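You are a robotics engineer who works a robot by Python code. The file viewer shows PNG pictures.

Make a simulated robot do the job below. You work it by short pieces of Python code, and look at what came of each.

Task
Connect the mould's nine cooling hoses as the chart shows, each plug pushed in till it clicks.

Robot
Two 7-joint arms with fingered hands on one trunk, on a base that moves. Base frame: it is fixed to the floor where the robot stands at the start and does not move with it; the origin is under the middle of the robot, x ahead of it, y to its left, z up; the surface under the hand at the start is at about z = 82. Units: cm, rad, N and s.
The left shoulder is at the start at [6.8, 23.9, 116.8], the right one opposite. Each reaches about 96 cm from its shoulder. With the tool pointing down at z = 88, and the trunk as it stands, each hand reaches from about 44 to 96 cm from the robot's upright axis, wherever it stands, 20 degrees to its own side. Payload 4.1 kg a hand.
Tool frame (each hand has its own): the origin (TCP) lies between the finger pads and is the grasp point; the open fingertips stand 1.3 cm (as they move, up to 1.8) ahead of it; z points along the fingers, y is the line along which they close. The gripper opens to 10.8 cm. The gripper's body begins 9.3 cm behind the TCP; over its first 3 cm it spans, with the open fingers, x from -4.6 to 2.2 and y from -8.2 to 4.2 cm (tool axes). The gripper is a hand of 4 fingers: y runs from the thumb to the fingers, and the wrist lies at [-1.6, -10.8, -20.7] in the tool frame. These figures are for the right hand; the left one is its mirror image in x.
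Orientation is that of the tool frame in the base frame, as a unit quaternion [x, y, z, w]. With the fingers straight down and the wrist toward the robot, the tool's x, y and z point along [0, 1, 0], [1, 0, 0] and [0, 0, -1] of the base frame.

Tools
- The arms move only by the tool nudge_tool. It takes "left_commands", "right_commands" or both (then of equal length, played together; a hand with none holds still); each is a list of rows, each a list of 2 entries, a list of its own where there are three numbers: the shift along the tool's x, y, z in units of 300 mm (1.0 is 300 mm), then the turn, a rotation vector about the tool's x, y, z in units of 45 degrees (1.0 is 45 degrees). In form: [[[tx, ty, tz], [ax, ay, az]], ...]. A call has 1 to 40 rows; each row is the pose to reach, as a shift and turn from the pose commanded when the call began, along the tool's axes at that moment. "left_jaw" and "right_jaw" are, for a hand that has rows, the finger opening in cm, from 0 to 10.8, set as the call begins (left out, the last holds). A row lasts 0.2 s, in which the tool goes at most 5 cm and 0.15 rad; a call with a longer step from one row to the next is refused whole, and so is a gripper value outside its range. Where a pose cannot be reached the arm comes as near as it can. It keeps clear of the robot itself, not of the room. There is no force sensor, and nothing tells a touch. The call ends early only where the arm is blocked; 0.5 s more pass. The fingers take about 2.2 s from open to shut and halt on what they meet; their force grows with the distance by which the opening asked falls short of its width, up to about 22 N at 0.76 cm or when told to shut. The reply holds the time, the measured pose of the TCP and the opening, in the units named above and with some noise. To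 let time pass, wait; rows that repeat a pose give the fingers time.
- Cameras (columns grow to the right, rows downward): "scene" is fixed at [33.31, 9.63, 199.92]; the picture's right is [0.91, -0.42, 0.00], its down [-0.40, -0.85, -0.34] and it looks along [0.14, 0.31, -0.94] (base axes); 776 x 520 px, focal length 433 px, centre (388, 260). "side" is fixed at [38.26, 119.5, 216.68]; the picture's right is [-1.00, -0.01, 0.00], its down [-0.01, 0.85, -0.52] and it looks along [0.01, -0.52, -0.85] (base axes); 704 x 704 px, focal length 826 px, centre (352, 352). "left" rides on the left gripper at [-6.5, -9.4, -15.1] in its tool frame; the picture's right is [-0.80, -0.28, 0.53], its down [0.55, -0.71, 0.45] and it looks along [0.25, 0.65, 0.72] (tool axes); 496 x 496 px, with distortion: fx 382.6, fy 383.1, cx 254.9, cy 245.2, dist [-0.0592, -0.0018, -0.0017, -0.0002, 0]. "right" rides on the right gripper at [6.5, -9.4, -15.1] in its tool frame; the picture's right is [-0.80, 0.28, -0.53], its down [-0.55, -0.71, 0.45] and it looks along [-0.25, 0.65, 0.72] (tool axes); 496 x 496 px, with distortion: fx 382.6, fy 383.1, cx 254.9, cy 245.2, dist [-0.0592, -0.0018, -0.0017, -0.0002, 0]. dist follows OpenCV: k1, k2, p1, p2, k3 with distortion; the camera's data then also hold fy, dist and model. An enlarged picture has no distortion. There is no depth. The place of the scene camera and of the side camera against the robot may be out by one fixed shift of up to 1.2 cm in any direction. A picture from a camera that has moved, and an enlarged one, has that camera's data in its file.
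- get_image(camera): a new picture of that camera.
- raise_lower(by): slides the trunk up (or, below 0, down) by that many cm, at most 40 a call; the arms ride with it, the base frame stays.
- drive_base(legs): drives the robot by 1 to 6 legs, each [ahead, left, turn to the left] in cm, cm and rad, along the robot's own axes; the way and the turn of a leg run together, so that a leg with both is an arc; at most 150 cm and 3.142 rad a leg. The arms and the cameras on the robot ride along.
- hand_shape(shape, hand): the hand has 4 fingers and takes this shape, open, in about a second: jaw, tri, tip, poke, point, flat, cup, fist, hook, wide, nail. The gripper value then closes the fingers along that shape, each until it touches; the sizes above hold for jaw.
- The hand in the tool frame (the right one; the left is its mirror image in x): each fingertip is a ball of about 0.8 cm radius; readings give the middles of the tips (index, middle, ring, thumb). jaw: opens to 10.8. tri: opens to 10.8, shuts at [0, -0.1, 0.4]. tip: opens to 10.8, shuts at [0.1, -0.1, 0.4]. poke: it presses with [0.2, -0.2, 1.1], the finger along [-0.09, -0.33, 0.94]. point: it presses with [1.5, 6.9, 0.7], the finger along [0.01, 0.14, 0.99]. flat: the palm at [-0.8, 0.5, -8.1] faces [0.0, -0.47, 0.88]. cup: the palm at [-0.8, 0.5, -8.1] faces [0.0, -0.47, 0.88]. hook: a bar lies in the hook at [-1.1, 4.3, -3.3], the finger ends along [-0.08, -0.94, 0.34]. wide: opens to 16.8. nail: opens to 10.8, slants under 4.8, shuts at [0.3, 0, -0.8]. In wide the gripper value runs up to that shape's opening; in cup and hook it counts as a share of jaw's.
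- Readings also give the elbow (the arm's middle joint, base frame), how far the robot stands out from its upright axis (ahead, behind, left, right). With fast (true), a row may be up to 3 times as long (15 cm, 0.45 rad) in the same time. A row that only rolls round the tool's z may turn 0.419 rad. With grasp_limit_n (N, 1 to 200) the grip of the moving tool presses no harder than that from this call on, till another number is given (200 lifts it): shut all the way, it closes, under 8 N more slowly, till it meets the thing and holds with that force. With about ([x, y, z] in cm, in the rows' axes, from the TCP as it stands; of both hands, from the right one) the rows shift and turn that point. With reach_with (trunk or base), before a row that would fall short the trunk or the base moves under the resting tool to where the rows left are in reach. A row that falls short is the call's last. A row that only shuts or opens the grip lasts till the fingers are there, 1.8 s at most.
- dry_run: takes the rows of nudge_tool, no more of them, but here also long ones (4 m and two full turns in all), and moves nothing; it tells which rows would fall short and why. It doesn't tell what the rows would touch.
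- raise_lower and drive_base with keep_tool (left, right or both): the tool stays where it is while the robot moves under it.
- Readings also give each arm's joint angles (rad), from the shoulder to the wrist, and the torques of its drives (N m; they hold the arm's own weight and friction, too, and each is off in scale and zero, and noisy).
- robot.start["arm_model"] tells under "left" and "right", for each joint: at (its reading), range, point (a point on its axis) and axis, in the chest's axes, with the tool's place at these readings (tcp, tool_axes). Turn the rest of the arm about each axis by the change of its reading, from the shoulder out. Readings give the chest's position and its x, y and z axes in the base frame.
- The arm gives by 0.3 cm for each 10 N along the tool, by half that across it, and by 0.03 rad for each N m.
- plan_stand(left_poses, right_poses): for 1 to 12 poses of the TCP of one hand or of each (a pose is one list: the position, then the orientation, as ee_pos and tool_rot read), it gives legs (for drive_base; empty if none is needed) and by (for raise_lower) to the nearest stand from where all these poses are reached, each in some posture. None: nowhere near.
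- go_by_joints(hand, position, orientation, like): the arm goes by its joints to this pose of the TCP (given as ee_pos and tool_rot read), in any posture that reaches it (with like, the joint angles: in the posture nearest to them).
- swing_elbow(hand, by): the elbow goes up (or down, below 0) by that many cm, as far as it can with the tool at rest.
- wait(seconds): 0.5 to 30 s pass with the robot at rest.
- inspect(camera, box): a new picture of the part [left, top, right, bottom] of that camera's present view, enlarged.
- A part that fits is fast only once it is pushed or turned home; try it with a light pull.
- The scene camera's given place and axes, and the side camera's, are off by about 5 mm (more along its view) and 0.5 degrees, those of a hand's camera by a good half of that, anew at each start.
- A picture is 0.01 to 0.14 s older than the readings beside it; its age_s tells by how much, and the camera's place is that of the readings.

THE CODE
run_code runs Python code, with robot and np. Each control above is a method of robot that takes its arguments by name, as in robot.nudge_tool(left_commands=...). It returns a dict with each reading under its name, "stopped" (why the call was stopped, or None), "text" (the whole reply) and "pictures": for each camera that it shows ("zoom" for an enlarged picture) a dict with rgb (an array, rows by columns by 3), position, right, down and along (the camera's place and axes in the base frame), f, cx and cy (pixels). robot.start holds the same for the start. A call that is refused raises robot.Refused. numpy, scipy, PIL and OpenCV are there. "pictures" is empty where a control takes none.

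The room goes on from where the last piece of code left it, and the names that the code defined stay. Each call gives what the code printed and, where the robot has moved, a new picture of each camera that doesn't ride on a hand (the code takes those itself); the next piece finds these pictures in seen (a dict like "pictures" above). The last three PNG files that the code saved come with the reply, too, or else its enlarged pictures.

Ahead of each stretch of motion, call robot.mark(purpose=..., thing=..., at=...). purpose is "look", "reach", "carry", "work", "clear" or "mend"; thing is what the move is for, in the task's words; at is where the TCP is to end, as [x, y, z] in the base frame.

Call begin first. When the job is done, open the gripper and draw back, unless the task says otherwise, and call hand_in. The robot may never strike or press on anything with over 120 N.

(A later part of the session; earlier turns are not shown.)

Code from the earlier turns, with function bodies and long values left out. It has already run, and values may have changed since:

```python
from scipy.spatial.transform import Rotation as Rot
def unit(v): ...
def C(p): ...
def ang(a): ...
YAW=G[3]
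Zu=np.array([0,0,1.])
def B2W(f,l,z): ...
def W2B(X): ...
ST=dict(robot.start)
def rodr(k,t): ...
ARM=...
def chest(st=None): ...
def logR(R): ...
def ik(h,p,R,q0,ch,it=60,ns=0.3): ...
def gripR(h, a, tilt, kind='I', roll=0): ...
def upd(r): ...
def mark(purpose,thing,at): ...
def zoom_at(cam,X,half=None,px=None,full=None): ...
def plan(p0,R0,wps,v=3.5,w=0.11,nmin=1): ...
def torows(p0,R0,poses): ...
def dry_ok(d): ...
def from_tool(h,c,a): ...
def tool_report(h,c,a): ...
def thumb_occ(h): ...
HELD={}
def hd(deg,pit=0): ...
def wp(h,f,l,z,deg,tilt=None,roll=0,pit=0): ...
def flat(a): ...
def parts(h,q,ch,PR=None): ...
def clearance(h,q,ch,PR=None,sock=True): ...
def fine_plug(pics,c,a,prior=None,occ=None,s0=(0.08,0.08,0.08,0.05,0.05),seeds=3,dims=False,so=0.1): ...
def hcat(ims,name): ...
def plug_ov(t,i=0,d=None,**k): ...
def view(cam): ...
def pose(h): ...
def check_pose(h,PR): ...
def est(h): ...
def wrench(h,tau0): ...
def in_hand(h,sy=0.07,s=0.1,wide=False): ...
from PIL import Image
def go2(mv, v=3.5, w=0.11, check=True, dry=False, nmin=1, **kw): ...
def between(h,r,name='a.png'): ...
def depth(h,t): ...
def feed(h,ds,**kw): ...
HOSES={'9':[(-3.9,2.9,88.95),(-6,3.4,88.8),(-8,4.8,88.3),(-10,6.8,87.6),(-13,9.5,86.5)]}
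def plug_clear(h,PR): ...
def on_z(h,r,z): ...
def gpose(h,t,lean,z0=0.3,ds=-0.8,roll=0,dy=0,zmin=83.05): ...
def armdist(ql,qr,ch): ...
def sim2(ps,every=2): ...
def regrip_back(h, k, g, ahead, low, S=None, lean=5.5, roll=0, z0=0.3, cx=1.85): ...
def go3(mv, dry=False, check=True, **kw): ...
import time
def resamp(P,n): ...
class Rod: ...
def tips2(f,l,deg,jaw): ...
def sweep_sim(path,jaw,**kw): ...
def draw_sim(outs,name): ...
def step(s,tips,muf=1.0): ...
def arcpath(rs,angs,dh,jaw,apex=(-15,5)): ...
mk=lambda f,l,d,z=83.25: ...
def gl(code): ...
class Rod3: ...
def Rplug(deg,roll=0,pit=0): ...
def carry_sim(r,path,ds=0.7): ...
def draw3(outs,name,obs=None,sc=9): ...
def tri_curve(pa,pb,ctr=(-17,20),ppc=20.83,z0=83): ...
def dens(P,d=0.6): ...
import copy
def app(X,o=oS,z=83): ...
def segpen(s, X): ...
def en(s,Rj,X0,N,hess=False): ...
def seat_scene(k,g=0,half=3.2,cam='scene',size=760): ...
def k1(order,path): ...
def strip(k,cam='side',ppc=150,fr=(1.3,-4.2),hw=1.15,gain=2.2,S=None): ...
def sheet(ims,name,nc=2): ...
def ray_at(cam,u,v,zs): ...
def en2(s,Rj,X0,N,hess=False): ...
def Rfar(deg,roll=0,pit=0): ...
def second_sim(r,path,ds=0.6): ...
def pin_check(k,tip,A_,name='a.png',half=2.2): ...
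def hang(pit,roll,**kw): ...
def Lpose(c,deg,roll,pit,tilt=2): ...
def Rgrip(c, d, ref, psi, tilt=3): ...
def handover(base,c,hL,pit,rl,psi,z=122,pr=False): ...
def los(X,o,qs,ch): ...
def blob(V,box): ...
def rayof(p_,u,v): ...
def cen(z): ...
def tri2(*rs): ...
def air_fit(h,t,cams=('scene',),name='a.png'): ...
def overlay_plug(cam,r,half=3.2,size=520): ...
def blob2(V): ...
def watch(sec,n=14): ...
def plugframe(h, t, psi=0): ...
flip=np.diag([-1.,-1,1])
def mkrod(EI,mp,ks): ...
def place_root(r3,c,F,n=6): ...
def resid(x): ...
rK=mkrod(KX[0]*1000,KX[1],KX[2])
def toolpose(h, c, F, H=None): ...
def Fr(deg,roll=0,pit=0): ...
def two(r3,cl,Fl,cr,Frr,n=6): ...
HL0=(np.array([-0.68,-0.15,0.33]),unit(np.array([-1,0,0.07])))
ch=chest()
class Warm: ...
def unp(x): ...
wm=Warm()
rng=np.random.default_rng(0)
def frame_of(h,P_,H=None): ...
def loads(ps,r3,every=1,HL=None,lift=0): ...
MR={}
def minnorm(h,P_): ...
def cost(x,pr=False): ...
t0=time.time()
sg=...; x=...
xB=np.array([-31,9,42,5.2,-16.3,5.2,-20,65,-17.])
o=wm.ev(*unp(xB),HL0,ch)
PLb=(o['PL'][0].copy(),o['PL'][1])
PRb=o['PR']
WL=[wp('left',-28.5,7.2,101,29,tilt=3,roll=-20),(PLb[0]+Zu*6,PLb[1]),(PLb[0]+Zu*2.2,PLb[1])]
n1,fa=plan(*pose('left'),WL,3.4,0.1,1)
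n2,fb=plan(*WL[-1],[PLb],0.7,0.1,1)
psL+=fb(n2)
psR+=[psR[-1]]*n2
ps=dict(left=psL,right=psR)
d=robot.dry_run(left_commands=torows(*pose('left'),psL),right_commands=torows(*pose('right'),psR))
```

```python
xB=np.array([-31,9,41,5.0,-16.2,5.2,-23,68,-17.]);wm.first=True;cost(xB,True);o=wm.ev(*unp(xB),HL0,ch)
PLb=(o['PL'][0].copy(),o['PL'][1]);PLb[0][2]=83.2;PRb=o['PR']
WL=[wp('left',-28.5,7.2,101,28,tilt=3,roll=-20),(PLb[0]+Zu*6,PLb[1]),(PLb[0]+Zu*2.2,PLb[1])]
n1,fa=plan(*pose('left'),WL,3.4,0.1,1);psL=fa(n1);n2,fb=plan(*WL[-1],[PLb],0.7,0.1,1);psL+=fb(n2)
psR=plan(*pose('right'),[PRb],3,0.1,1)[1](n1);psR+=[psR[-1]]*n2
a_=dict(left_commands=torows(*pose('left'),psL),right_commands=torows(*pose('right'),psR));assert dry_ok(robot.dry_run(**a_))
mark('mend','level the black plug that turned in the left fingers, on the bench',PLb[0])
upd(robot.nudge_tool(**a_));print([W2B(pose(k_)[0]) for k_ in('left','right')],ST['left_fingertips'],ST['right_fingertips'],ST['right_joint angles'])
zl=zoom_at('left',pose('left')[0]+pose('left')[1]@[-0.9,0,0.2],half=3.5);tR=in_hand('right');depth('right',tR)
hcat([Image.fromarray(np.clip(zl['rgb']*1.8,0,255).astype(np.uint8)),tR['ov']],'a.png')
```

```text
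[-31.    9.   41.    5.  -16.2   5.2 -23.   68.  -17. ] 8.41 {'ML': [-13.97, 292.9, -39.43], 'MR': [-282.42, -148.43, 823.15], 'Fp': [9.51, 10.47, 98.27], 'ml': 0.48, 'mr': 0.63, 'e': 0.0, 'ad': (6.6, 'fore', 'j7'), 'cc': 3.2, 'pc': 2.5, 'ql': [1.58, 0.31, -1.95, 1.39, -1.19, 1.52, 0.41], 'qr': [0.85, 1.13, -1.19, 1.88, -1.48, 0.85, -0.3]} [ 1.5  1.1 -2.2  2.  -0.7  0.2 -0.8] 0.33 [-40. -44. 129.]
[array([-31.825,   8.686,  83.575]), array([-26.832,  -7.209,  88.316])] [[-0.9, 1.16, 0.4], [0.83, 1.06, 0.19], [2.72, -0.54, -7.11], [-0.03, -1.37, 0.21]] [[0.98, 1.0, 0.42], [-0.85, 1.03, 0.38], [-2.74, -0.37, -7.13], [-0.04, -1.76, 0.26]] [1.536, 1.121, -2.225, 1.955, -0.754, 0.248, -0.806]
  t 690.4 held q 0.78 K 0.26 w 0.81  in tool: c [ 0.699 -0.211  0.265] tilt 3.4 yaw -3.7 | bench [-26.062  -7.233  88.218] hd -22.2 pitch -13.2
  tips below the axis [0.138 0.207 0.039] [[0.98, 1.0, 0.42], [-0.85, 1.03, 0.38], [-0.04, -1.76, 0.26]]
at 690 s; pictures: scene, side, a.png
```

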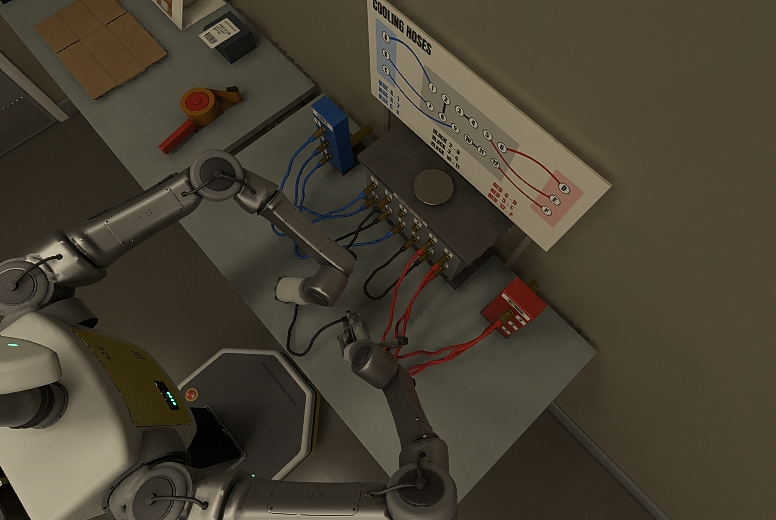

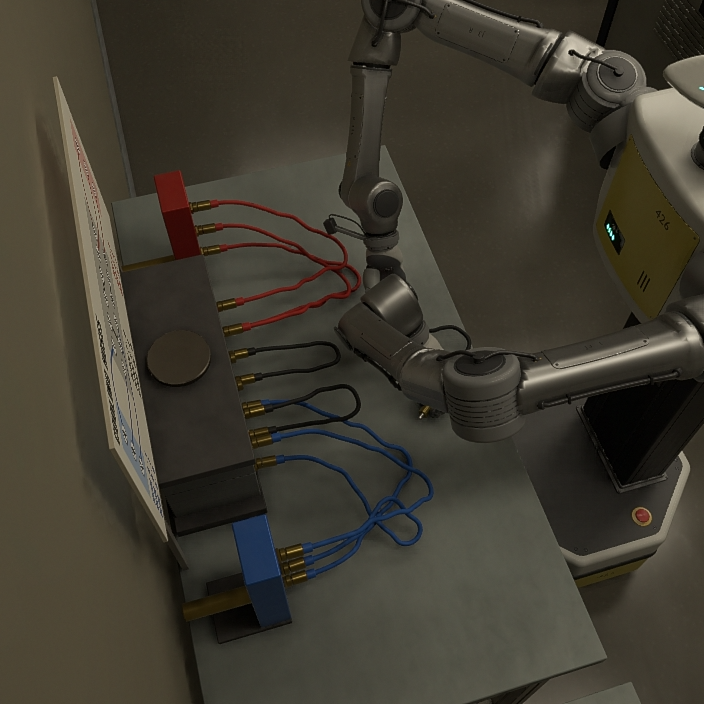

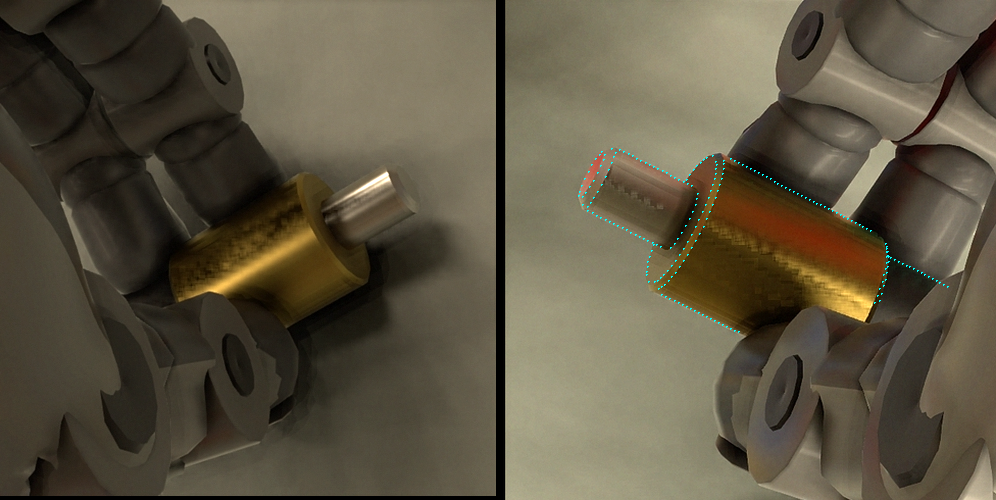

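```python
HELD_tilt=HELD['left']
HELD['left']=(np.array([-0.85,-0.2,0.3]),unit(np.array([-1,0,-0.1])))
t=in_hand('left',s=0.2,wide=True);depth('left',t)
r1=robot.get_image(camera='left');from PIL import Image
Image.fromarray(r1['pictures']['left']['rgb']).save('b.png')
hcat([t['ov']],'a.png')
print(frame_of('left',pose('left')))
```

```text
t 690.4 held q 0.74 K 0.04 w 1.22  in tool: c [-0.929 -0.22   0.605] tilt -1.9 yaw -2.6 | bench [-30.95    9.161  83.041] hd 38.4 pitch 6.2
  tips below the axis [-0.206 -0.474 -0.425] [[-0.9, 1.16, 0.4], [0.83, 1.06, 0.19], [-0.03, -1.37, 0.21]]
(array([-30.95 ,   9.161,  83.041]), array([[ 0.779, -0.622, -0.079],
       [ 0.618,  0.783, -0.074],
       [ 0.108,  0.008,  0.994]]))
at 690 s; pictures: b.png, a.png
```

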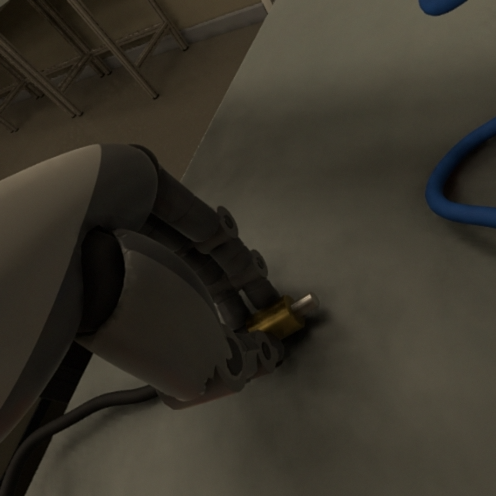

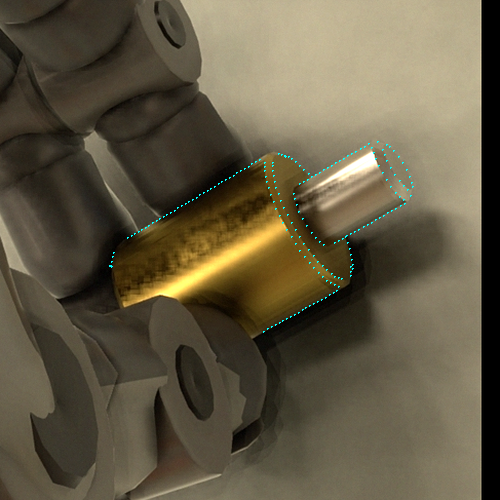

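```python
cl,Fl=frame_of('left',pose('left'));cr,Frr=frame_of('right',pose('right'))
X,ML,MR_,Fp=two(copy.deepcopy(rK),cl,Fl,cr,Frr);print(ML,MR_,Fp);print(X[::3].round(1))
print(wrench('left',np.array(ST['left_joint torques'])))
```

```text
[-25.236 330.057  43.152] [-262.624 -202.809  822.543] [ 12.078   5.333 101.186]
[[-29.5  10.3  83.2]
 [-35.3   5.6  82.8]
 [-40.2   2.3  83.2]
 [-43.4  -2.2  83.3]
 [-39.2  -5.1  84.5]
 [-34.   -4.8  87.1]
 [-28.4  -6.3  88.1]]
[0. 0. 0.]
at 690 s; pictures: none, as the robot has not moved
```

```python
p,R=pose('left');c,a=from_tool('left',*HELD['left']);af=flat(a)
mark('mend','black plug: take a deeper grip after levelling it',p+af*0.25-Zu*0.48)
tau0=np.array(ST['left_joint torques'])
ps=[(p,R),(p,R),(p+af*0.12-Zu*0.05,R),(p+af*0.25-Zu*0.1,R)]
upd(robot.nudge_tool(left_commands=torows(p,R,ps),left_jaw=2.6))
print(W2B(pose('left')[0]),wrench('left',tau0))
c2=c.copy();c2[2]=82.85
f1=between('left',dict(c=c2,a=af))
```

```text
[-31.683   8.721  83.369] [1.005 0.841 4.942]
  free q 0.29 w 2.27  in tool: c [-0.737  0.394  1.253] tilt -7.8 yaw -18.7 | bench [-31.316   9.565  82.177] hd 22.1 pitch 11.5
  axis at the thumb (y,z) [0.645 1.353] s -0.79 tips below the axis (index, middle, thumb) [-0.905 -1.348 -1.239] tips y [ 1.86  1.63 -1.49]
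at 694 s; pictures: scene, side, a.png
```

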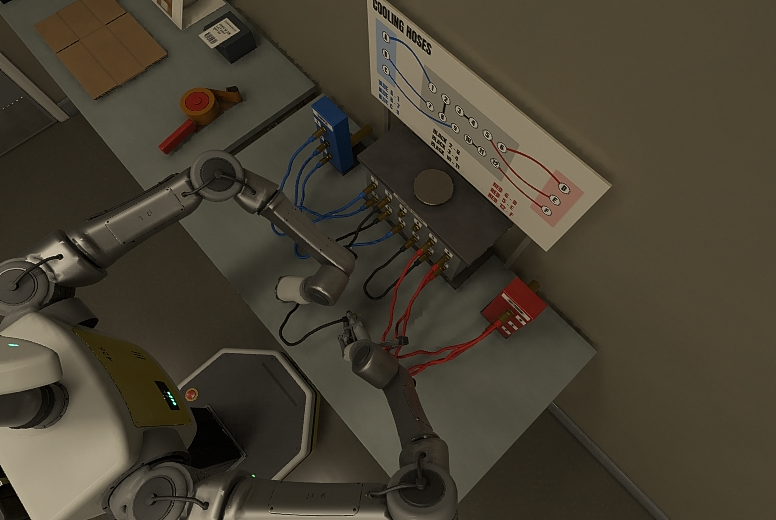

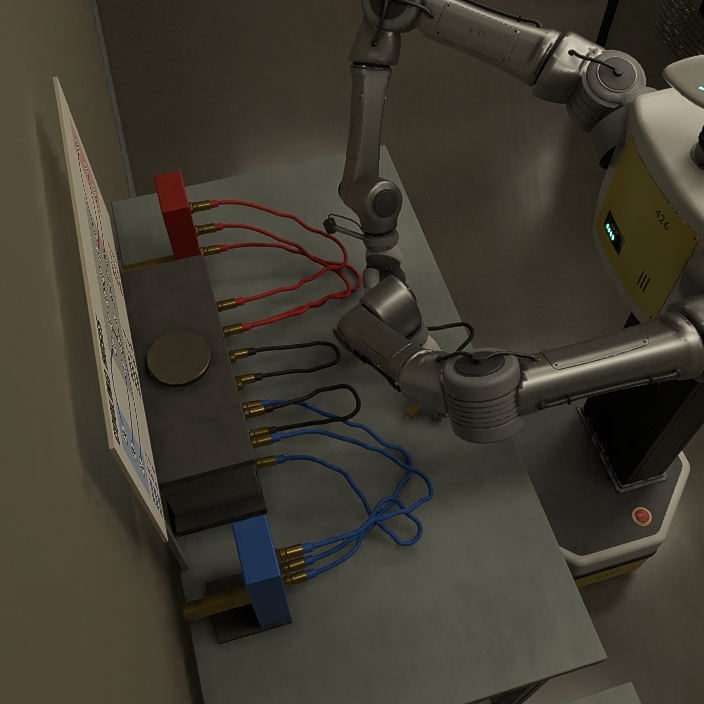

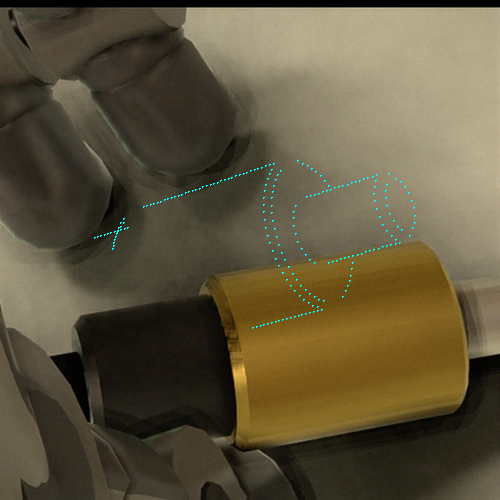

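```python
r1=robot.get_image(camera='left');Image.fromarray(r1['pictures']['left']['rgb']).resize((992,992),Image.LANCZOS).save('b.png')
print(ST['left_fingertips'],ST['left_gripper_width'])
```

```text
[[-0.94, 1.86, 0.32], [0.99, 1.63, 0.14], [2.68, -0.84, -6.22], [-0.03, -1.49, 0.11]] 2.27
at 694 s; pictures: b.png
```

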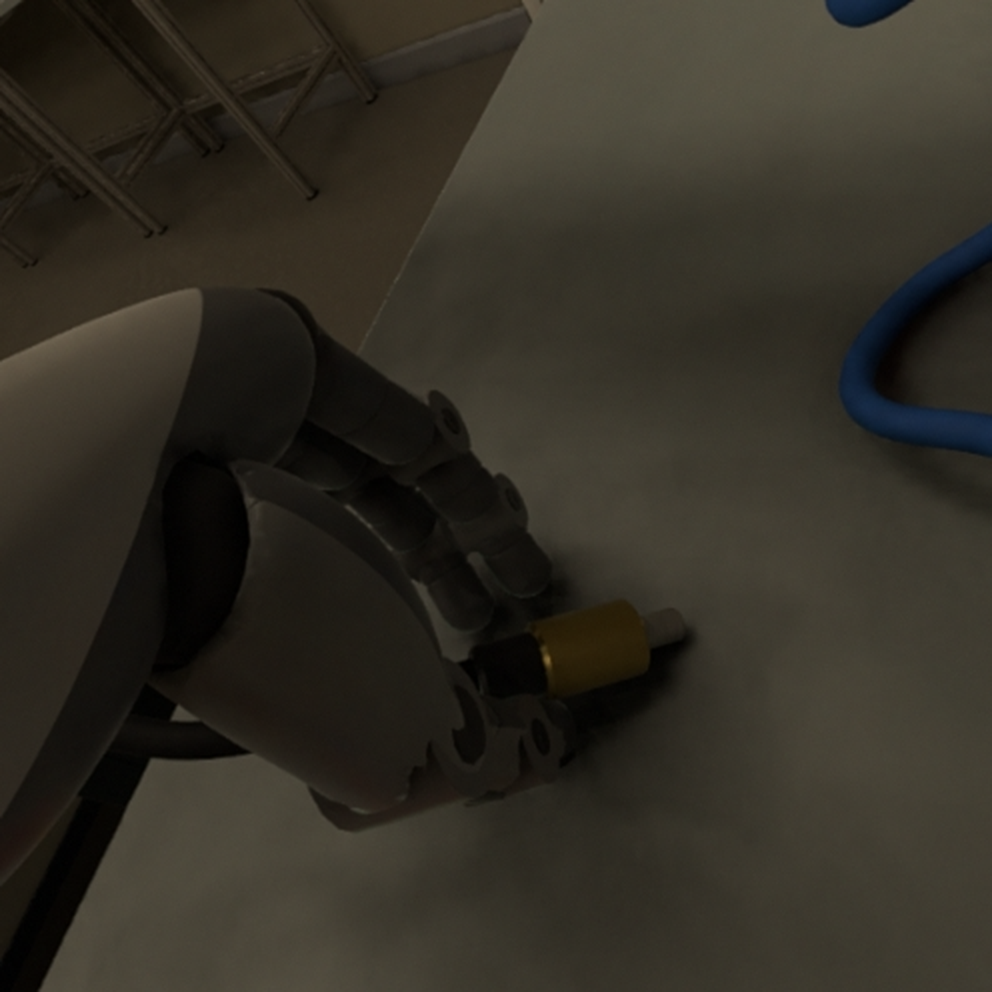

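```python
full=view('left');q=C(full)
def ray(q,u,v):
    return unit(q['along']+q['right']*(u-q['cx'])/q['f']+q['down']*(v-q['cy'])/q['f'])
d=ray(q,592/2,648/2)
best=None
for z in (83.2,83.7):
    c0=q['position']+d*(z-q['position'][2])/d[2]
    zz=zoom_at('left',c0,half=3.5)
    for pit in(-15,-30):
        for dg in (25,38):
            f=fine_plug([zz],c0,hd(dg,pit),occ=thumb_occ('left'),seeds=3,s0=(.3,.3,.3,.1,.1))
            print(z,pit,dg,round(f['q'],2),W2B(f['c']),np.degrees(ang(f['a'])[0]-YAW).round(1),np.degrees(ang(f['a'])[1]).round(1))
            if best is None or f['q']>best['q']: best=f
tool_report('left',best['c'],best['a'])
hcat([plug_ov(best,size=500,half=3.5),overlay_plug('side',best)],'a.png')
```

```text
83.2 -15 25 0.61 [-29.345   9.156  83.517] 35.8 -18.9
83.2 -15 38 0.75 [-29.366   9.038  83.711] 44.7 -32.6
83.2 -30 25 0.76 [-29.316   9.009  83.802] 45.2 -33.1
83.2 -30 38 0.75 [-29.364   9.038  83.705] 45.1 -32.8
83.7 -15 25 0.61 [-29.338   9.157  83.522] 35.7 -18.6
83.7 -15 38 0.74 [-29.376   9.046  83.682] 44.8 -32.5
83.7 -30 25 0.75 [-29.328   9.009  83.791] 45.1 -33.5
83.7 -30 38 0.69 [-29.447   9.122  83.459] 40.9 -27.4
  in tool: c [-2.    -1.338 -0.281] tilt 37.6 yaw 3.4 | bench [-29.316   9.009  83.802] hd 45.2 pitch -33.1
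at 694 s; pictures: tmp.png, a.png
```

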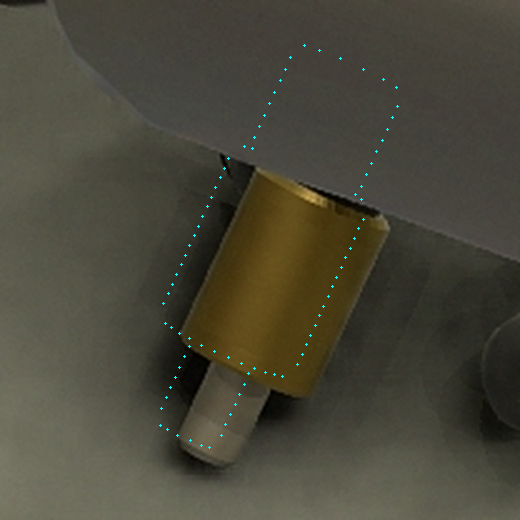

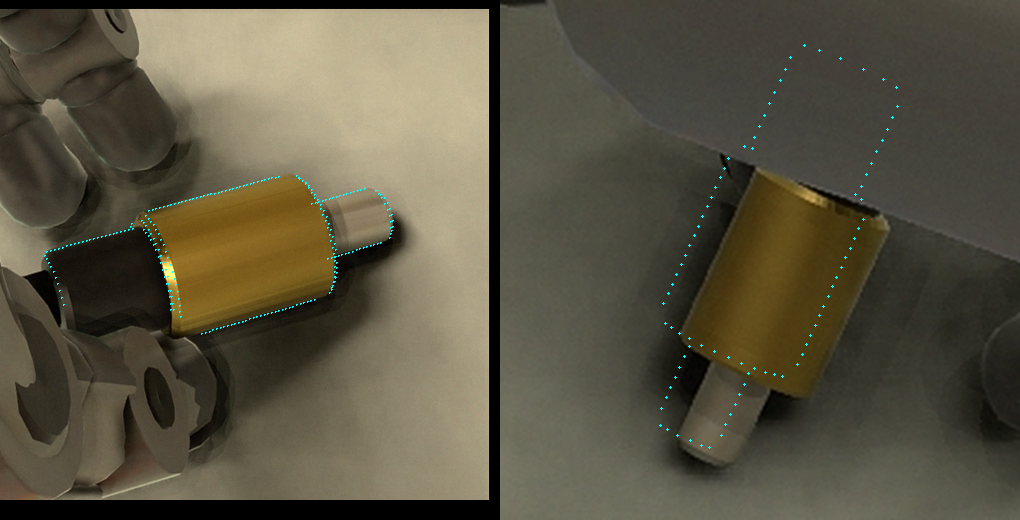

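```python
def reverse(r3):
    X,Rs=r3.fk(r3.Rj);r=copy.deepcopy(r3);r.pin=None
    r.L=r3.L[::-1].copy();r.Q=Rot.from_rotvec(-r3.Q.as_rotvec()[::-1]);Rr=Rs[::-1]@flip
    r.Rj=Rot.from_matrix(np.array([Rr[i].T@Rr[i+1] for i in range(len(Rr)-1)]));r.p=X[-1].copy();r.R=Rr[0];r.X=r.fk(r.Rj)[0];r.N=r3.N[::-1].copy();r.w=r3.w[::-1].copy();return r
def drive_rev(r,cr,Frr,n=6,settle=4):
    p0=r.p.copy();R0=r.R.copy();R1=Frr@flip;p1=np.array(cr)+Frr[:,0]*1.2;rv=Rot.from_matrix(R1@R0.T).as_rotvec()
    for i in range(1,n+settle+1):
        s_=min(1,i/n);r.step(p0+(p1-p0)*s_,Rot.from_rotvec(rv*s_).as_matrix()@R0)
    X,Rs=r.fk(r.Rj);F=Rs[-1];e=Rot.from_matrix(F).as_euler('ZYX',degrees=True)
    return X[-1]-F[:,0]*1.9,np.array([e[0],-e[1],e[2]]),X
rr=copy.deepcopy(rK);two(rr,cl,Fl,cr,Frr)
print('right now',cr.round(1),Rot.from_matrix(Frr).as_euler('ZYX',degrees=True).round(0))
rv=reverse(rr);c_,e_,X=drive_rev(rv,cr,Frr,settle=10);print('free',c_.round(1),e_.round(0),X[:,2].round(1))
for roll,pit,z in ((55,-13,88.1),(45,-13,88.1),(30,-13,88.1),(68,-13,85.5),(68,0,88.1),(68,10,88.1),(45,0,86),(45,0,88)):
    r_=copy.deepcopy(rv);c_,e_,X=drive_rev(r_,[cr[0],cr[1],z],Fr(-22,roll,pit));print(roll,pit,z,'->',c_.round(1),'hd,pitch,roll',e_.round(0),'max z',X[5:,2].max().round(1))
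```

```text
right now [-26.1  -7.2  88.2] [-22.  13.  68.]
free [-30.7   9.2  83.5] [ 38. -23.  17.] [87.9 88.8 89.  89.  88.8 88.5 88.2 87.7 87.6 88.  88.4 88.6 88.3 87.8 87.2 86.4 85.7 85.  84.2 82.8]
55 -13 88.1 -> [-30.7   9.2  83.4] hd,pitch,roll [ 38. -21.  11.] max z 88.5
45 -13 88.1 -> [-30.7   9.2  83.4] hd,pitch,roll [ 38. -20.   7.] max z 88.6
30 -13 88.1 -> [-30.7   9.2  83.3] hd,pitch,roll [ 38. -18.  -0.] max z 88.7
68 -13 85.5 -> [-30.7   9.2  83.2] hd,pitch,roll [ 39. -14.  19.] max z 86.1
68 0 88.1 -> [-30.7   9.2  83.1] hd,pitch,roll [39. -9.  7.] max z 86.0
68 10 88.1 -> [-30.7   9.1  82.9] hd,pitch,roll [40. -4.  7.] max z 84.9
45 0 86 -> [-30.7   9.2  82.8] hd,pitch,roll [39. -1.  1.] max z 84.4
45 0 88 -> [-30.7   9.2  82.9] hd,pitch,roll [39. -6. -4.] max z 86.2
at 694 s; pictures: none, as the robot has not moved
```

```python
c=B2W(-29.4,9.0,83.62);a=hd(43,-27)
R1=gripR('left',a,np.radians(3));g=c-a*0.7-R1@np.array([0,-0.1,0.2])
p,R=pose('left');print(W2B(p),W2B(g));check_pose('left',(g,R1))
W=[(g+Zu*0.3,R1)]
ps=go2({'left':(W,3.6,1)},dry=True,v=1.0,w=0.09);sim2(ps,2)
```

```text
[-31.683   8.721  83.369] [-29.865   8.703  84.121]
  pose check: err 0.000 margin 0.33 wrist:s2 11.9 fore:plate 18.9 elbow:supply 18.8 j7:bench 11.9 cam:s2 11.7 hand:bench 3.1
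9 rows: every row is in reach
left fingertips at the last pose, as now bent (base frame): [[24.9, 50.7, 83.3], [24.0, 49.2, 84.1], [27.0, 48.6, 90.7], [27.9, 47.8, 83.9]]
0  left [-31.7   8.7  83.4] e0.00 mg0.41 hand:('bench', 3.2) (7.1, 'fore', 'j7')
2  left [-31.3   8.7  83.6] e0.00 mg0.41 hand:('bench', 3.3) (7.9, 'wrist', 'wrist')
4  left [-30.7   8.7  83.9] e0.00 mg0.39 hand:('bench', 3.4) (9.0, 'wrist', 'wrist')
6  left [-30.2   8.7  84.3] e0.00 mg0.35 hand:('bench', 3.4) (11.2, 'wrist', 'j7')
8  left [-29.9   8.7  84.4] e0.00 mg0.33 hand:('bench', 3.4) (12.5, 'wrist', 'j7')
at 694 s; pictures: scene, side
```

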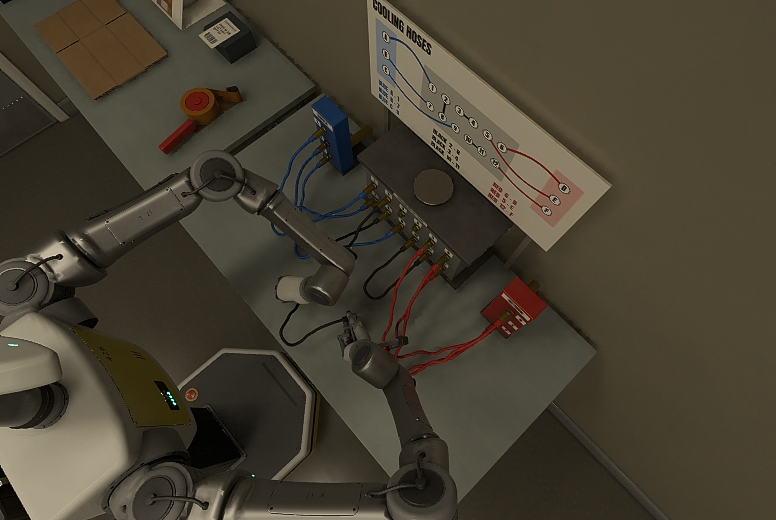

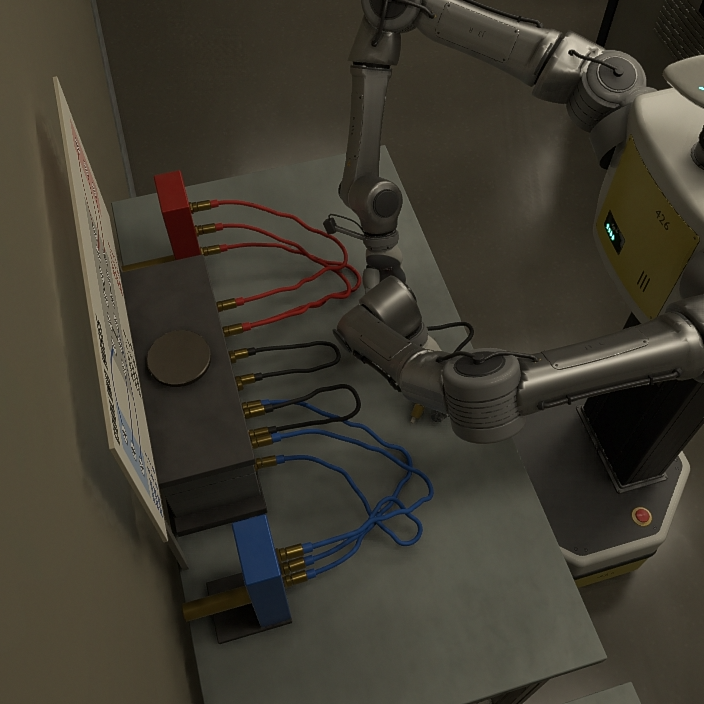

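```python
print({k:np.array(v).shape for k,v in HOSES.items()})
def hose_clear(h,q):
    A=parts(h,q,chest());out={}
    for ka,(Pa,ra) in A.items():
        best=(99,)
        for kb,Hh in HOSES.items():
            Hh=np.array(Hh);Hs=np.concatenate([np.linspace(Hh[i],Hh[i+1],4) for i in range(len(Hh)-1)])
            d=np.linalg.norm(Pa[:,None]-Hs[None],axis=2)-np.broadcast_to(ra,len(Pa))[:,None]-0.45
            if d.min()<best[0]: best=(round(float(d.min()),1),kb)
        out[ka]=best
    return out
print(parts('left',np.array(ST['left_joint angles']),chest())['cam'],np.array(HOSES['K2']).round(0) if 'K2' in HOSES else '')
```

```text
{'9': (5, 3), '11': (7, 3), '2': (7, 3), '5': (5, 3), 'A': (7, 3), 'B': (5, 3), '6': (5, 3), '12': (5, 3)}
(array([[35.8  , 47.645, 99.531]]), 2.0)
at 694 s; pictures: none, as the robot has not moved
```

```python
print({k:np.array(v).round(0).tolist() for k,v in HOSES.items()})
def hose_clear(h,q):
    A=parts(h,q,chest());best=(99,)
    for ka,(Pa,ra) in A.items():
        Pa=W2B(Pa)
        for kb,Hh in HOSES.items():
            Hh=np.array(Hh);Hs=np.concatenate([np.linspace(Hh[i],Hh[i+1],6) for i in range(len(Hh)-1)])
            d=np.linalg.norm(Pa[:,None]-Hs[None],axis=2)-np.broadcast_to(ra,len(Pa))[:,None]-0.45
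            if d.min()<best[0]: best=(round(float(d.min()),1),ka,kb)
    return best
def ikq(h,P_):
    q=np.array(ST[h+'_joint angles']);p0,R0=pose(h);rv=logR(P_[1]@R0.T);ms=[]
    for t_ in np.linspace(0,1,7)[1:]: q,e,mg,ps_=ik(h,p0+(P_[0]-p0)*t_,Rot.from_rotvec(rv*t_).as_matrix()@R0,q,chest(),12,ns=0.0);ms.append(mg)
    return q,min(ms),e
print('now',hose_clear('left',np.array(ST['left_joint angles'])),hose_clear('right',np.array(ST['right_joint angles'])))
for pit in(-5,-10,-15,-20,-27):
    a=hd(43,pit);R1=gripR('left',a,np.radians(4));q,mg,e=ikq('left',(B2W(-29.9,8.7,83.6),R1));print('left pitch',pit,hose_clear('left',q),W2B(parts('left',q,chest())['cam'][0]).round(1))
ql=np.array(ST['left_joint angles'])
for (f,l,z,dg,roll,pit) in((-26.1,-7.2,88.1,-18,60,0),(-26.1,-7.2,87.5,-15,55,5),(-27,-7.2,87,-15,50,0),(-27,-7.2,87,-12,50,5),(-27,-7.2,88,-12,60,8),(-27,-7.2,86.5,-20,45,0)):
    P_=toolpose('right',(f,l,z),Fr(dg,roll,pit));q,mg,e=ikq('right',P_)
    r_=copy.deepcopy(rv);c_,e_,X=drive_rev(r_,[f,l,z],Fr(dg,roll,pit));cc=clearance('right',q,chest())
    print((f,l,z,dg,roll,pit),'q',q.round(2),'mg %.2f'%mg,hose_clear('right',q),cc['hand'],armdist(ql,q,chest()),'->',c_.round(1),e_.round(0))
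```

```text
{'9': [[-4.0, 3.0, 89.0], [-6.0, 3.0, 89.0], [-8.0, 5.0, 88.0], [-10.0, 7.0, 88.0], [-13.0, 10.0, 86.0]], '11': [[-4.0, -8.0, 89.0], [-10.0, -8.0, 88.0], [-16.0, -8.0, 86.0], [-19.0, -6.0, 86.0], [-16.0, -3.0, 86.0], [-10.0, -3.0, 88.0], [-4.0, -3.0, 89.0]], '2': [[-4.0, 8.0, 97.0], [-10.0, 8.0, 96.0], [-16.0, 8.0, 94.0], [-20.0, 8.0, 90.0], [-16.0, 8.0, 88.0], [-10.0, 8.0, 88.0], [-4.0, 8.0, 89.0]], '5': [[-4.0, -8.0, 97.0], [-10.0, -10.0, 95.0], [-15.0, -12.0, 92.0], [-21.0, -16.0, 89.0], [-25.0, -19.0, 87.0]], 'A': [[-4.0, 34.0, 101.0], [-12.0, 32.0, 98.0], [-20.0, 29.0, 92.0], [-26.0, 25.0, 89.0], [-20.0, 19.0, 92.0], [-10.0, 15.0, 96.0], [-4.0, 14.0, 97.0]], 'B': [[-4.0, 34.0, 94.0], [-10.0, 32.0, 92.0], [-15.0, 29.0, 88.0], [-19.0, 26.0, 90.0], [-21.0, 28.0, 88.0]], '6': [[-4.0, -14.0, 97.0], [-10.0, -15.0, 96.0], [-16.0, -18.0, 92.0], [-22.0, -22.0, 88.0], [-25.0, -27.0, 87.0]], '12': [[-4.0, -14.0, 89.0], [-10.0, -14.0, 88.0], [-16.0, -16.0, 86.0], [-22.0, -19.0, 84.0], [-27.0, -21.0, 83.0]]}
now (5.5, 'cam', '2') (4.3, 'hand', '5')
left pitch -5 (3.4, 'cam', '2') [[-17.8   6.1  99.4]]
left pitch -10 (2.3, 'cam', '2') [[-16.9   7.1  98.7]]
left pitch -15 (1.2, 'cam', '2') [[-15.9   7.9  97.9]]
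left pitch -20 (0.2, 'cam', '2') [[-15.    8.8  97. ]]
left pitch -27 (-0.2, 'cam', '2') [[-13.9   9.8  95.6]]
(-26.1, -7.2, 88.1, -18, 60, 0) q [ 1.87  0.86 -2.54  2.   -0.95 -0.   -0.54] mg 0.03 (5.6, 'hand', '5') ('bench', 4.9) (2.5, 'fore', 'j7') -> [-30.7   9.1  83. ] [40. -7.  2.]
(-26.1, -7.2, 87.5, -15, 55, 5) q [ 2.02  0.68 -2.54  2.05 -0.97 -0.14 -0.44] mg 0.03 (9.1, 'hand', '2') ('bench', 9.0) (-2.8, 'fore', 'j7') -> [-30.7   9.1  82.8] [41. -2.  0.]
(-27, -7.2, 87, -15, 50, 0) q [ 1.93  0.74 -2.54  1.96 -1.2   0.17 -0.19] mg 0.03 (5.9, 'hand', '5') ('bench', 4.1) (0.7, 'wrist', 'wrist') -> [-30.8   9.1  82.8] [38. -2. -3.]
(-27, -7.2, 87, -12, 50, 5) q [ 2.08  0.56 -2.54  2.04 -1.18 -0.1  -0.16] mg 0.03 (9.8, 'hand', '2') ('bench', 8.4) (-3.6, 'fore', 'j7') -> [-30.8   9.   82.8] [39. -2.  1.]
(-27, -7.2, 88, -12, 60, 8) q [ 1.93  0.81 -2.54  2.13 -0.71 -0.25 -0.92] mg 0.03 (9.8, 'hand', '11') ('bench', 9.0) (-3.3, 'fore', 'j7') -> [-30.8   9.   82.9] [39. -3.  2.]
(-27, -7.2, 86.5, -20, 45, 0) q [ 1.96  0.67 -2.54  1.94 -1.29  0.26  0.06] mg 0.03 (6.0, 'hand', '5') ('bench', 3.6) (-0.1, 'fore', 'wrist') -> [-30.8   9.2  82.8] [37. -1. -2.]
at 694 s; pictures: none, as the robot has not moved
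```

```python
qr=np.array(ST['right_joint angles'])
for pit in(-22,-27,-32):
  for tl in (7,10):
    for roll in(0,-8,-12,-16,-20):
        a=hd(43,pit);R1=gripR('left',a,np.radians(tl),roll=np.radians(roll));q,mg,e=ikq('left',(B2W(-29.9,8.7,84.0),R1))
        print(pit,tl,roll,hose_clear('left',q),W2B(parts('left',q,chest())['cam'][0]).round(1),'mg %.2f'%mg,armdist(q,qr,chest())[0],clearance('left',q,chest())['hand'])
```

```text
-22 7 0 (0.7, 'cam', '2') [[-15.2   8.6  97.6]] mg 0.37 10.1 ('bench', 3.3)
-22 7 -8 (3.1, 'cam', '2') [[-16.5  10.7  98.8]] mg 0.43 12.8 ('bench', 3.0)
-22 7 -12 (4.3, 'cam', '2') [[-17.2  11.7  99.2]] mg 0.44 14.2 ('bench', 2.8)
-22 7 -16 (5.1, 'cam', 'A') [[-18.   12.8  99.6]] mg 0.45 15.6 ('bench', 2.6)
-22 7 -20 (5.3, 'cam', 'A') [[-18.8  13.8  99.9]] mg 0.46 17.1 ('bench', 2.3)
-22 10 0 (1.3, 'cam', '2') [[-15.7   8.1  98.1]] mg 0.38 9.5 ('bench', 3.4)
-22 10 -8 (3.5, 'cam', '2') [[-17.1  10.2  99.3]] mg 0.43 12.2 ('bench', 3.1)
-22 10 -12 (4.6, 'cam', '2') [[-17.8  11.3  99.7]] mg 0.44 13.6 ('bench', 2.9)
-22 10 -16 (5.6, 'hand', '2') [[-18.6  12.3 100.1]] mg 0.45 15.2 ('bench', 2.7)
-22 10 -20 (6.0, 'hand', '2') [[-19.4  13.4 100.4]] mg 0.46 16.7 ('bench', 2.4)
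-27 7 0 (0.0, 'cam', '2') [[-14.4   9.4  96.6]] mg 0.35 11.3 ('bench', 3.1)
-27 7 -8 (2.7, 'cam', '2') [[-15.6  11.5  97.7]] mg 0.43 13.9 ('bench', 2.8)
-27 7 -12 (3.5, 'cam', 'A') [[-16.3  12.6  98.2]] mg 0.44 15.2 ('bench', 2.6)
-27 7 -16 (3.4, 'cam', 'A') [[-17.   13.7  98.5]] mg 0.45 16.5 ('bench', 2.4)
-27 7 -20 (3.7, 'cam', 'A') [[-17.8  14.7  98.8]] mg 0.46 17.8 ('bench', 2.2)
-27 10 0 (0.4, 'cam', '2') [[-14.9   8.9  97.2]] mg 0.36 10.6 ('bench', 3.2)
-27 10 -8 (2.9, 'cam', '2') [[-16.1  11.1  98.3]] mg 0.43 13.3 ('bench', 2.9)
-27 10 -12 (4.1, 'cam', '2') [[-16.8  12.2  98.8]] mg 0.44 14.6 ('bench', 2.7)
-27 10 -16 (4.3, 'cam', 'A') [[-17.6  13.3  99.1]] mg 0.45 16.0 ('bench', 2.5)
-27 10 -20 (4.5, 'cam', 'A') [[-18.4  14.3  99.4]] mg 0.46 17.3 ('bench', 2.3)
-32 7 0 (0.0, 'cam', '2') [[-13.6  10.1  95.5]] mg 0.33 12.6 ('bench', 2.9)
-32 7 -8 (2.2, 'cam', 'A') [[-14.8  12.3  96.6]] mg 0.43 15.0 ('bench', 2.6)
-32 7 -12 (1.9, 'cam', 'A') [[-15.4  13.4  97. ]] mg 0.44 16.2 ('bench', 2.4)
-32 7 -16 (1.8, 'cam', 'A') [[-16.1  14.5  97.4]] mg 0.45 17.5 ('bench', 2.2)
-32 7 -20 (2.0, 'cam', 'A') [[-16.9  15.6  97.6]] mg 0.46 18.7 ('bench', 2.0)
-32 10 0 (-0.1, 'cam', '2') [[-14.    9.7  96.2]] mg 0.34 11.8 ('bench', 3.0)
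-32 10 -8 (2.6, 'cam', '2') [[-15.2  11.9  97.2]] mg 0.43 14.3 ('bench', 2.7)
-32 10 -12 (2.8, 'cam', 'A') [[-15.9  13.   97.7]] mg 0.44 15.6 ('bench', 2.5)
-32 10 -16 (2.7, 'cam', 'A') [[-16.7  14.1  98. ]] mg 0.45 16.9 ('bench', 2.4)
-32 10 -20 (2.9, 'cam', 'A') [[-17.4  15.2  98.3]] mg 0.46 18.2 ('bench', 2.2)
at 694 s; pictures: none, as the robot has not moved
```

```python
c=B2W(-29.4,9.0,83.62);a=hd(43,-27)
R1=gripR('left',a,np.radians(7),roll=np.radians(-10));g=c-a*0.7-R1@np.array([0,-0.1,0.15])
mark('mend','black plug: centre the fingers on its brass body',g)
tau0=np.array(ST['left_joint torques'])
go2({'left':([(g+Zu*0.27,R1)],3.4,1)},v=1.0,w=0.09)
print(W2B(g),W2B(pose('left')[0]),wrench('left',tau0))
f1=between('left',dict(c=c,a=a))
```

```text
left n=9 at [-29.922   8.808  84.016] err [-0.012  0.113 -0.316] rot [-0.002  0.01  -0.002] w 3.6
[-29.91    8.694  84.061] [-29.922   8.808  84.016] [-0.109  0.127  5.38 ]
  free q 0.71 w 3.60  in tool: c [-1.72  -1.283  0.206] tilt 10.8 yaw -7.5 | bench [-27.862   9.004  83.412] hd 33.8 pitch -29.6
  axis at the thumb (y,z) [-1.052 -0.122] s -1.77 tips below the axis (index, middle, thumb) [0.28  0.709 0.405] tips y [ 2.39  2.49 -2.53]
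at 697 s; pictures: scene, side, a.png
```

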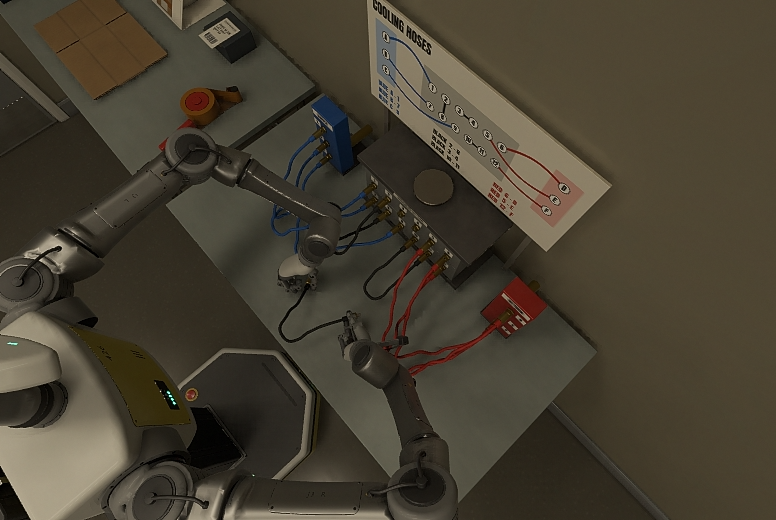

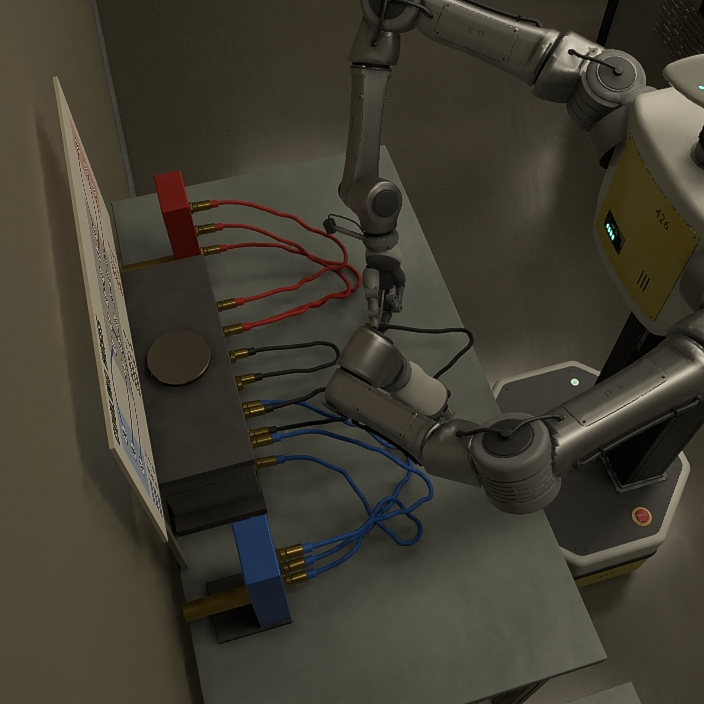

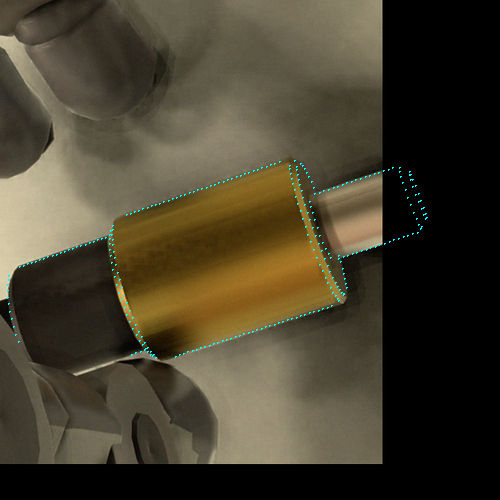

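```python
p,R=pose('left')
ds=[(0,-0.5,0),(-0.05,-1.0,-0.03),(-0.35,-1.15,-0.06),(-0.8,-1.12,-0.09),(-1.04,-1.08,-0.1)]
ps=[(p+R@np.array(d),R) for d in ds]
q,mg,e=ikq('left',ps[-1]);print(hose_clear('left',q),W2B(ps[-1][0]))
mark('mend','black plug: centre the fingers on its brass body',ps[-1][0])
tau0=np.array(ST['left_joint torques'])
upd(robot.nudge_tool(left_commands=torows(p,R,ps)))
print(W2B(pose('left')[0]),wrench('left',tau0))
f1=between('left',f1)
```

```text
(2.6, 'cam', 'A') [-28.424   8.803  83.903]
[-28.238   8.803  84.145] [ 0.182  0.637 -1.549]
  free q 0.59 w 3.48  in tool: c [ 0.067 -0.954  0.843] tilt 11.6 yaw -10.9 | bench [-27.7     7.824  83.53 ] hd 29.8 pitch -29.3
  axis at the thumb (y,z) [-0.967  0.857] s 0.07 tips below the axis (index, middle, thumb) [-0.712 -0.256 -0.569] tips y [ 2.39  2.49 -2.53]
at 699 s; pictures: scene, side, a.png
```

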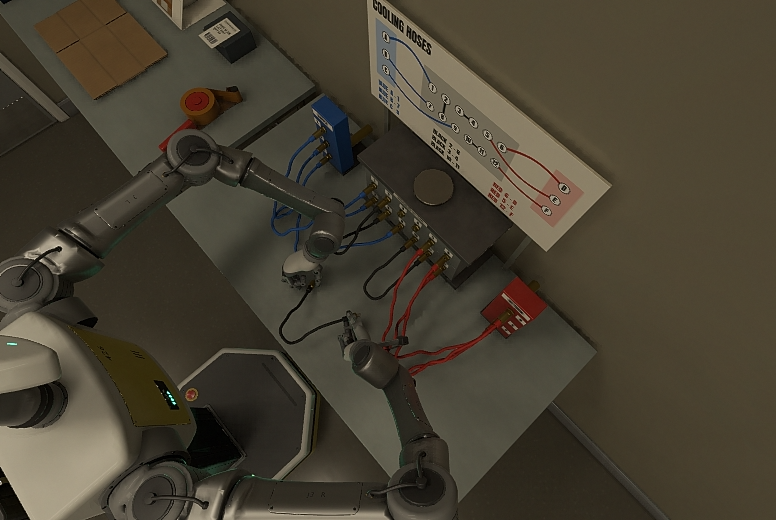

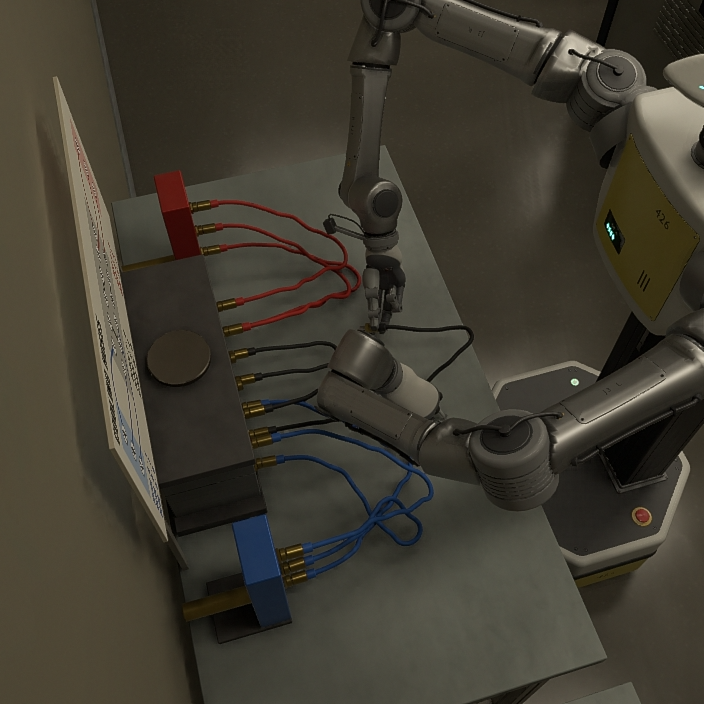

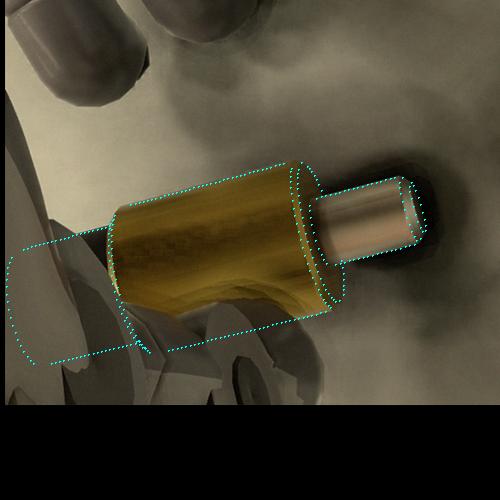

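```python
f1=between('left',f1)
p,R=pose('left');ft=np.array(ST['left_fingertips']);print(W2B(p+ft@R.T).round(2),est('left'))
hcat([f1['ov'],overlay_plug('scene',f1)],'a.png')
```

```text
free q 0.77 w 3.48  in tool: c [ 0.072 -0.954  0.828] tilt 12.2 yaw -10.9 | bench [-27.702   7.826  83.545] hd 29.7 pitch -29.9
  axis at the thumb (y,z) [-0.968  0.844] s 0.08 tips below the axis (index, middle, thumb) [-0.709 -0.234 -0.554] tips y [ 2.39  2.49 -2.53]
[[-29.42  10.87  83.17]
 [-30.7    9.74  83.69]
 [-28.61   8.62  90.72]
 [-26.58   6.88  84.38]] [[-28.339   8.98   84.03 ]
 [-28.584   8.95   84.167]
 [-28.238   8.803  84.145]]
at 699 s; pictures: tmp.png, a.png
```

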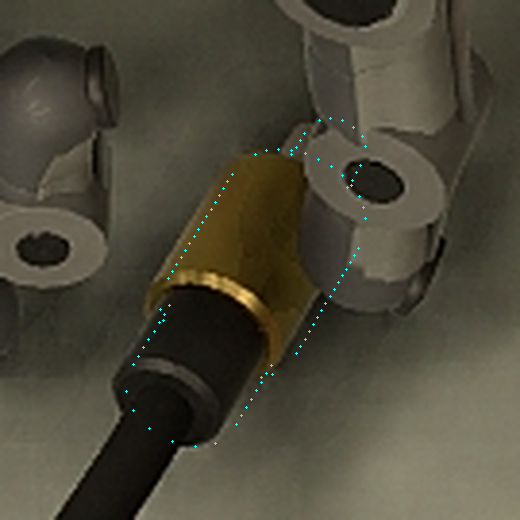

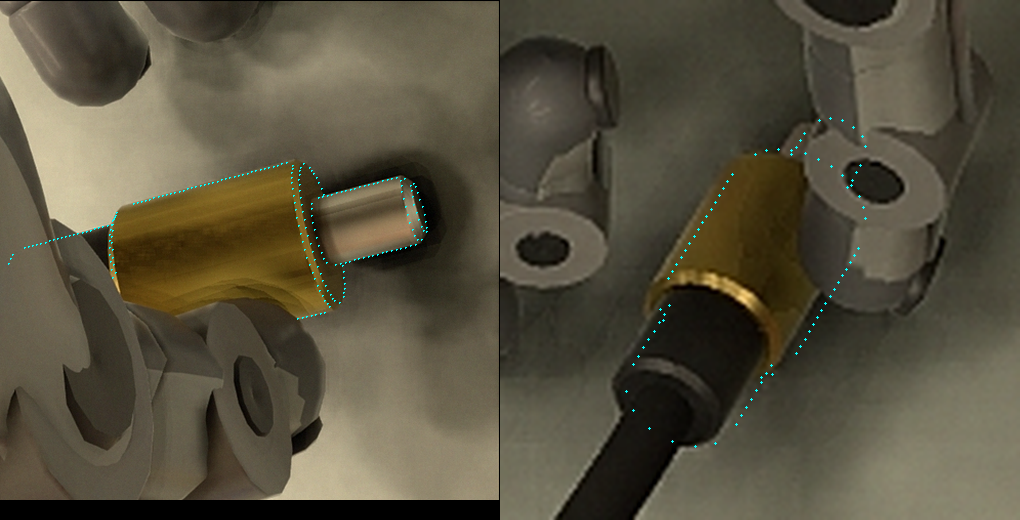

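```python
p,R=pose('left')
ds=[(0.1,-0.5,0.05,0.2),(0.45,-0.75,0.3,0.6),(0.72,-0.72,0.52,1)]
ps=[(p+R@np.array(d[:3]),rodr(-R[:,2],np.radians(-5*d[3]))@R) for d in ds]
q,mg,e=ikq('left',ps[-1]);print(hose_clear('left',q),W2B(ps[-1][0]))
mark('mend','black plug: centre the fingers on its brass body',ps[-1][0])
tau0=np.array(ST['left_joint torques'])
upd(robot.nudge_tool(left_commands=torows(p,R,ps),left_jaw=2.6))
print(W2B(pose('left')[0]),wrench('left',tau0))
f1=between('left',f1)
```

```text
(1.6, 'cam', '2') [-28.265   7.666  84.021]
[-28.319   7.744  83.948] [-0.038 -0.826  0.818]
  free q 0.74 w 2.29  in tool: c [ 0.067 -0.482  0.317] tilt 19.7 yaw -1.7 | bench [-28.087   7.243  83.766] hd 32.3 pitch -38.6
  axis at the thumb (y,z) [-0.484  0.341] s 0.07 tips below the axis (index, middle, thumb) [-0.255  0.332 -0.038] tips y [ 1.7   1.78 -1.64]
at 701 s; pictures: scene, side, a.png
```

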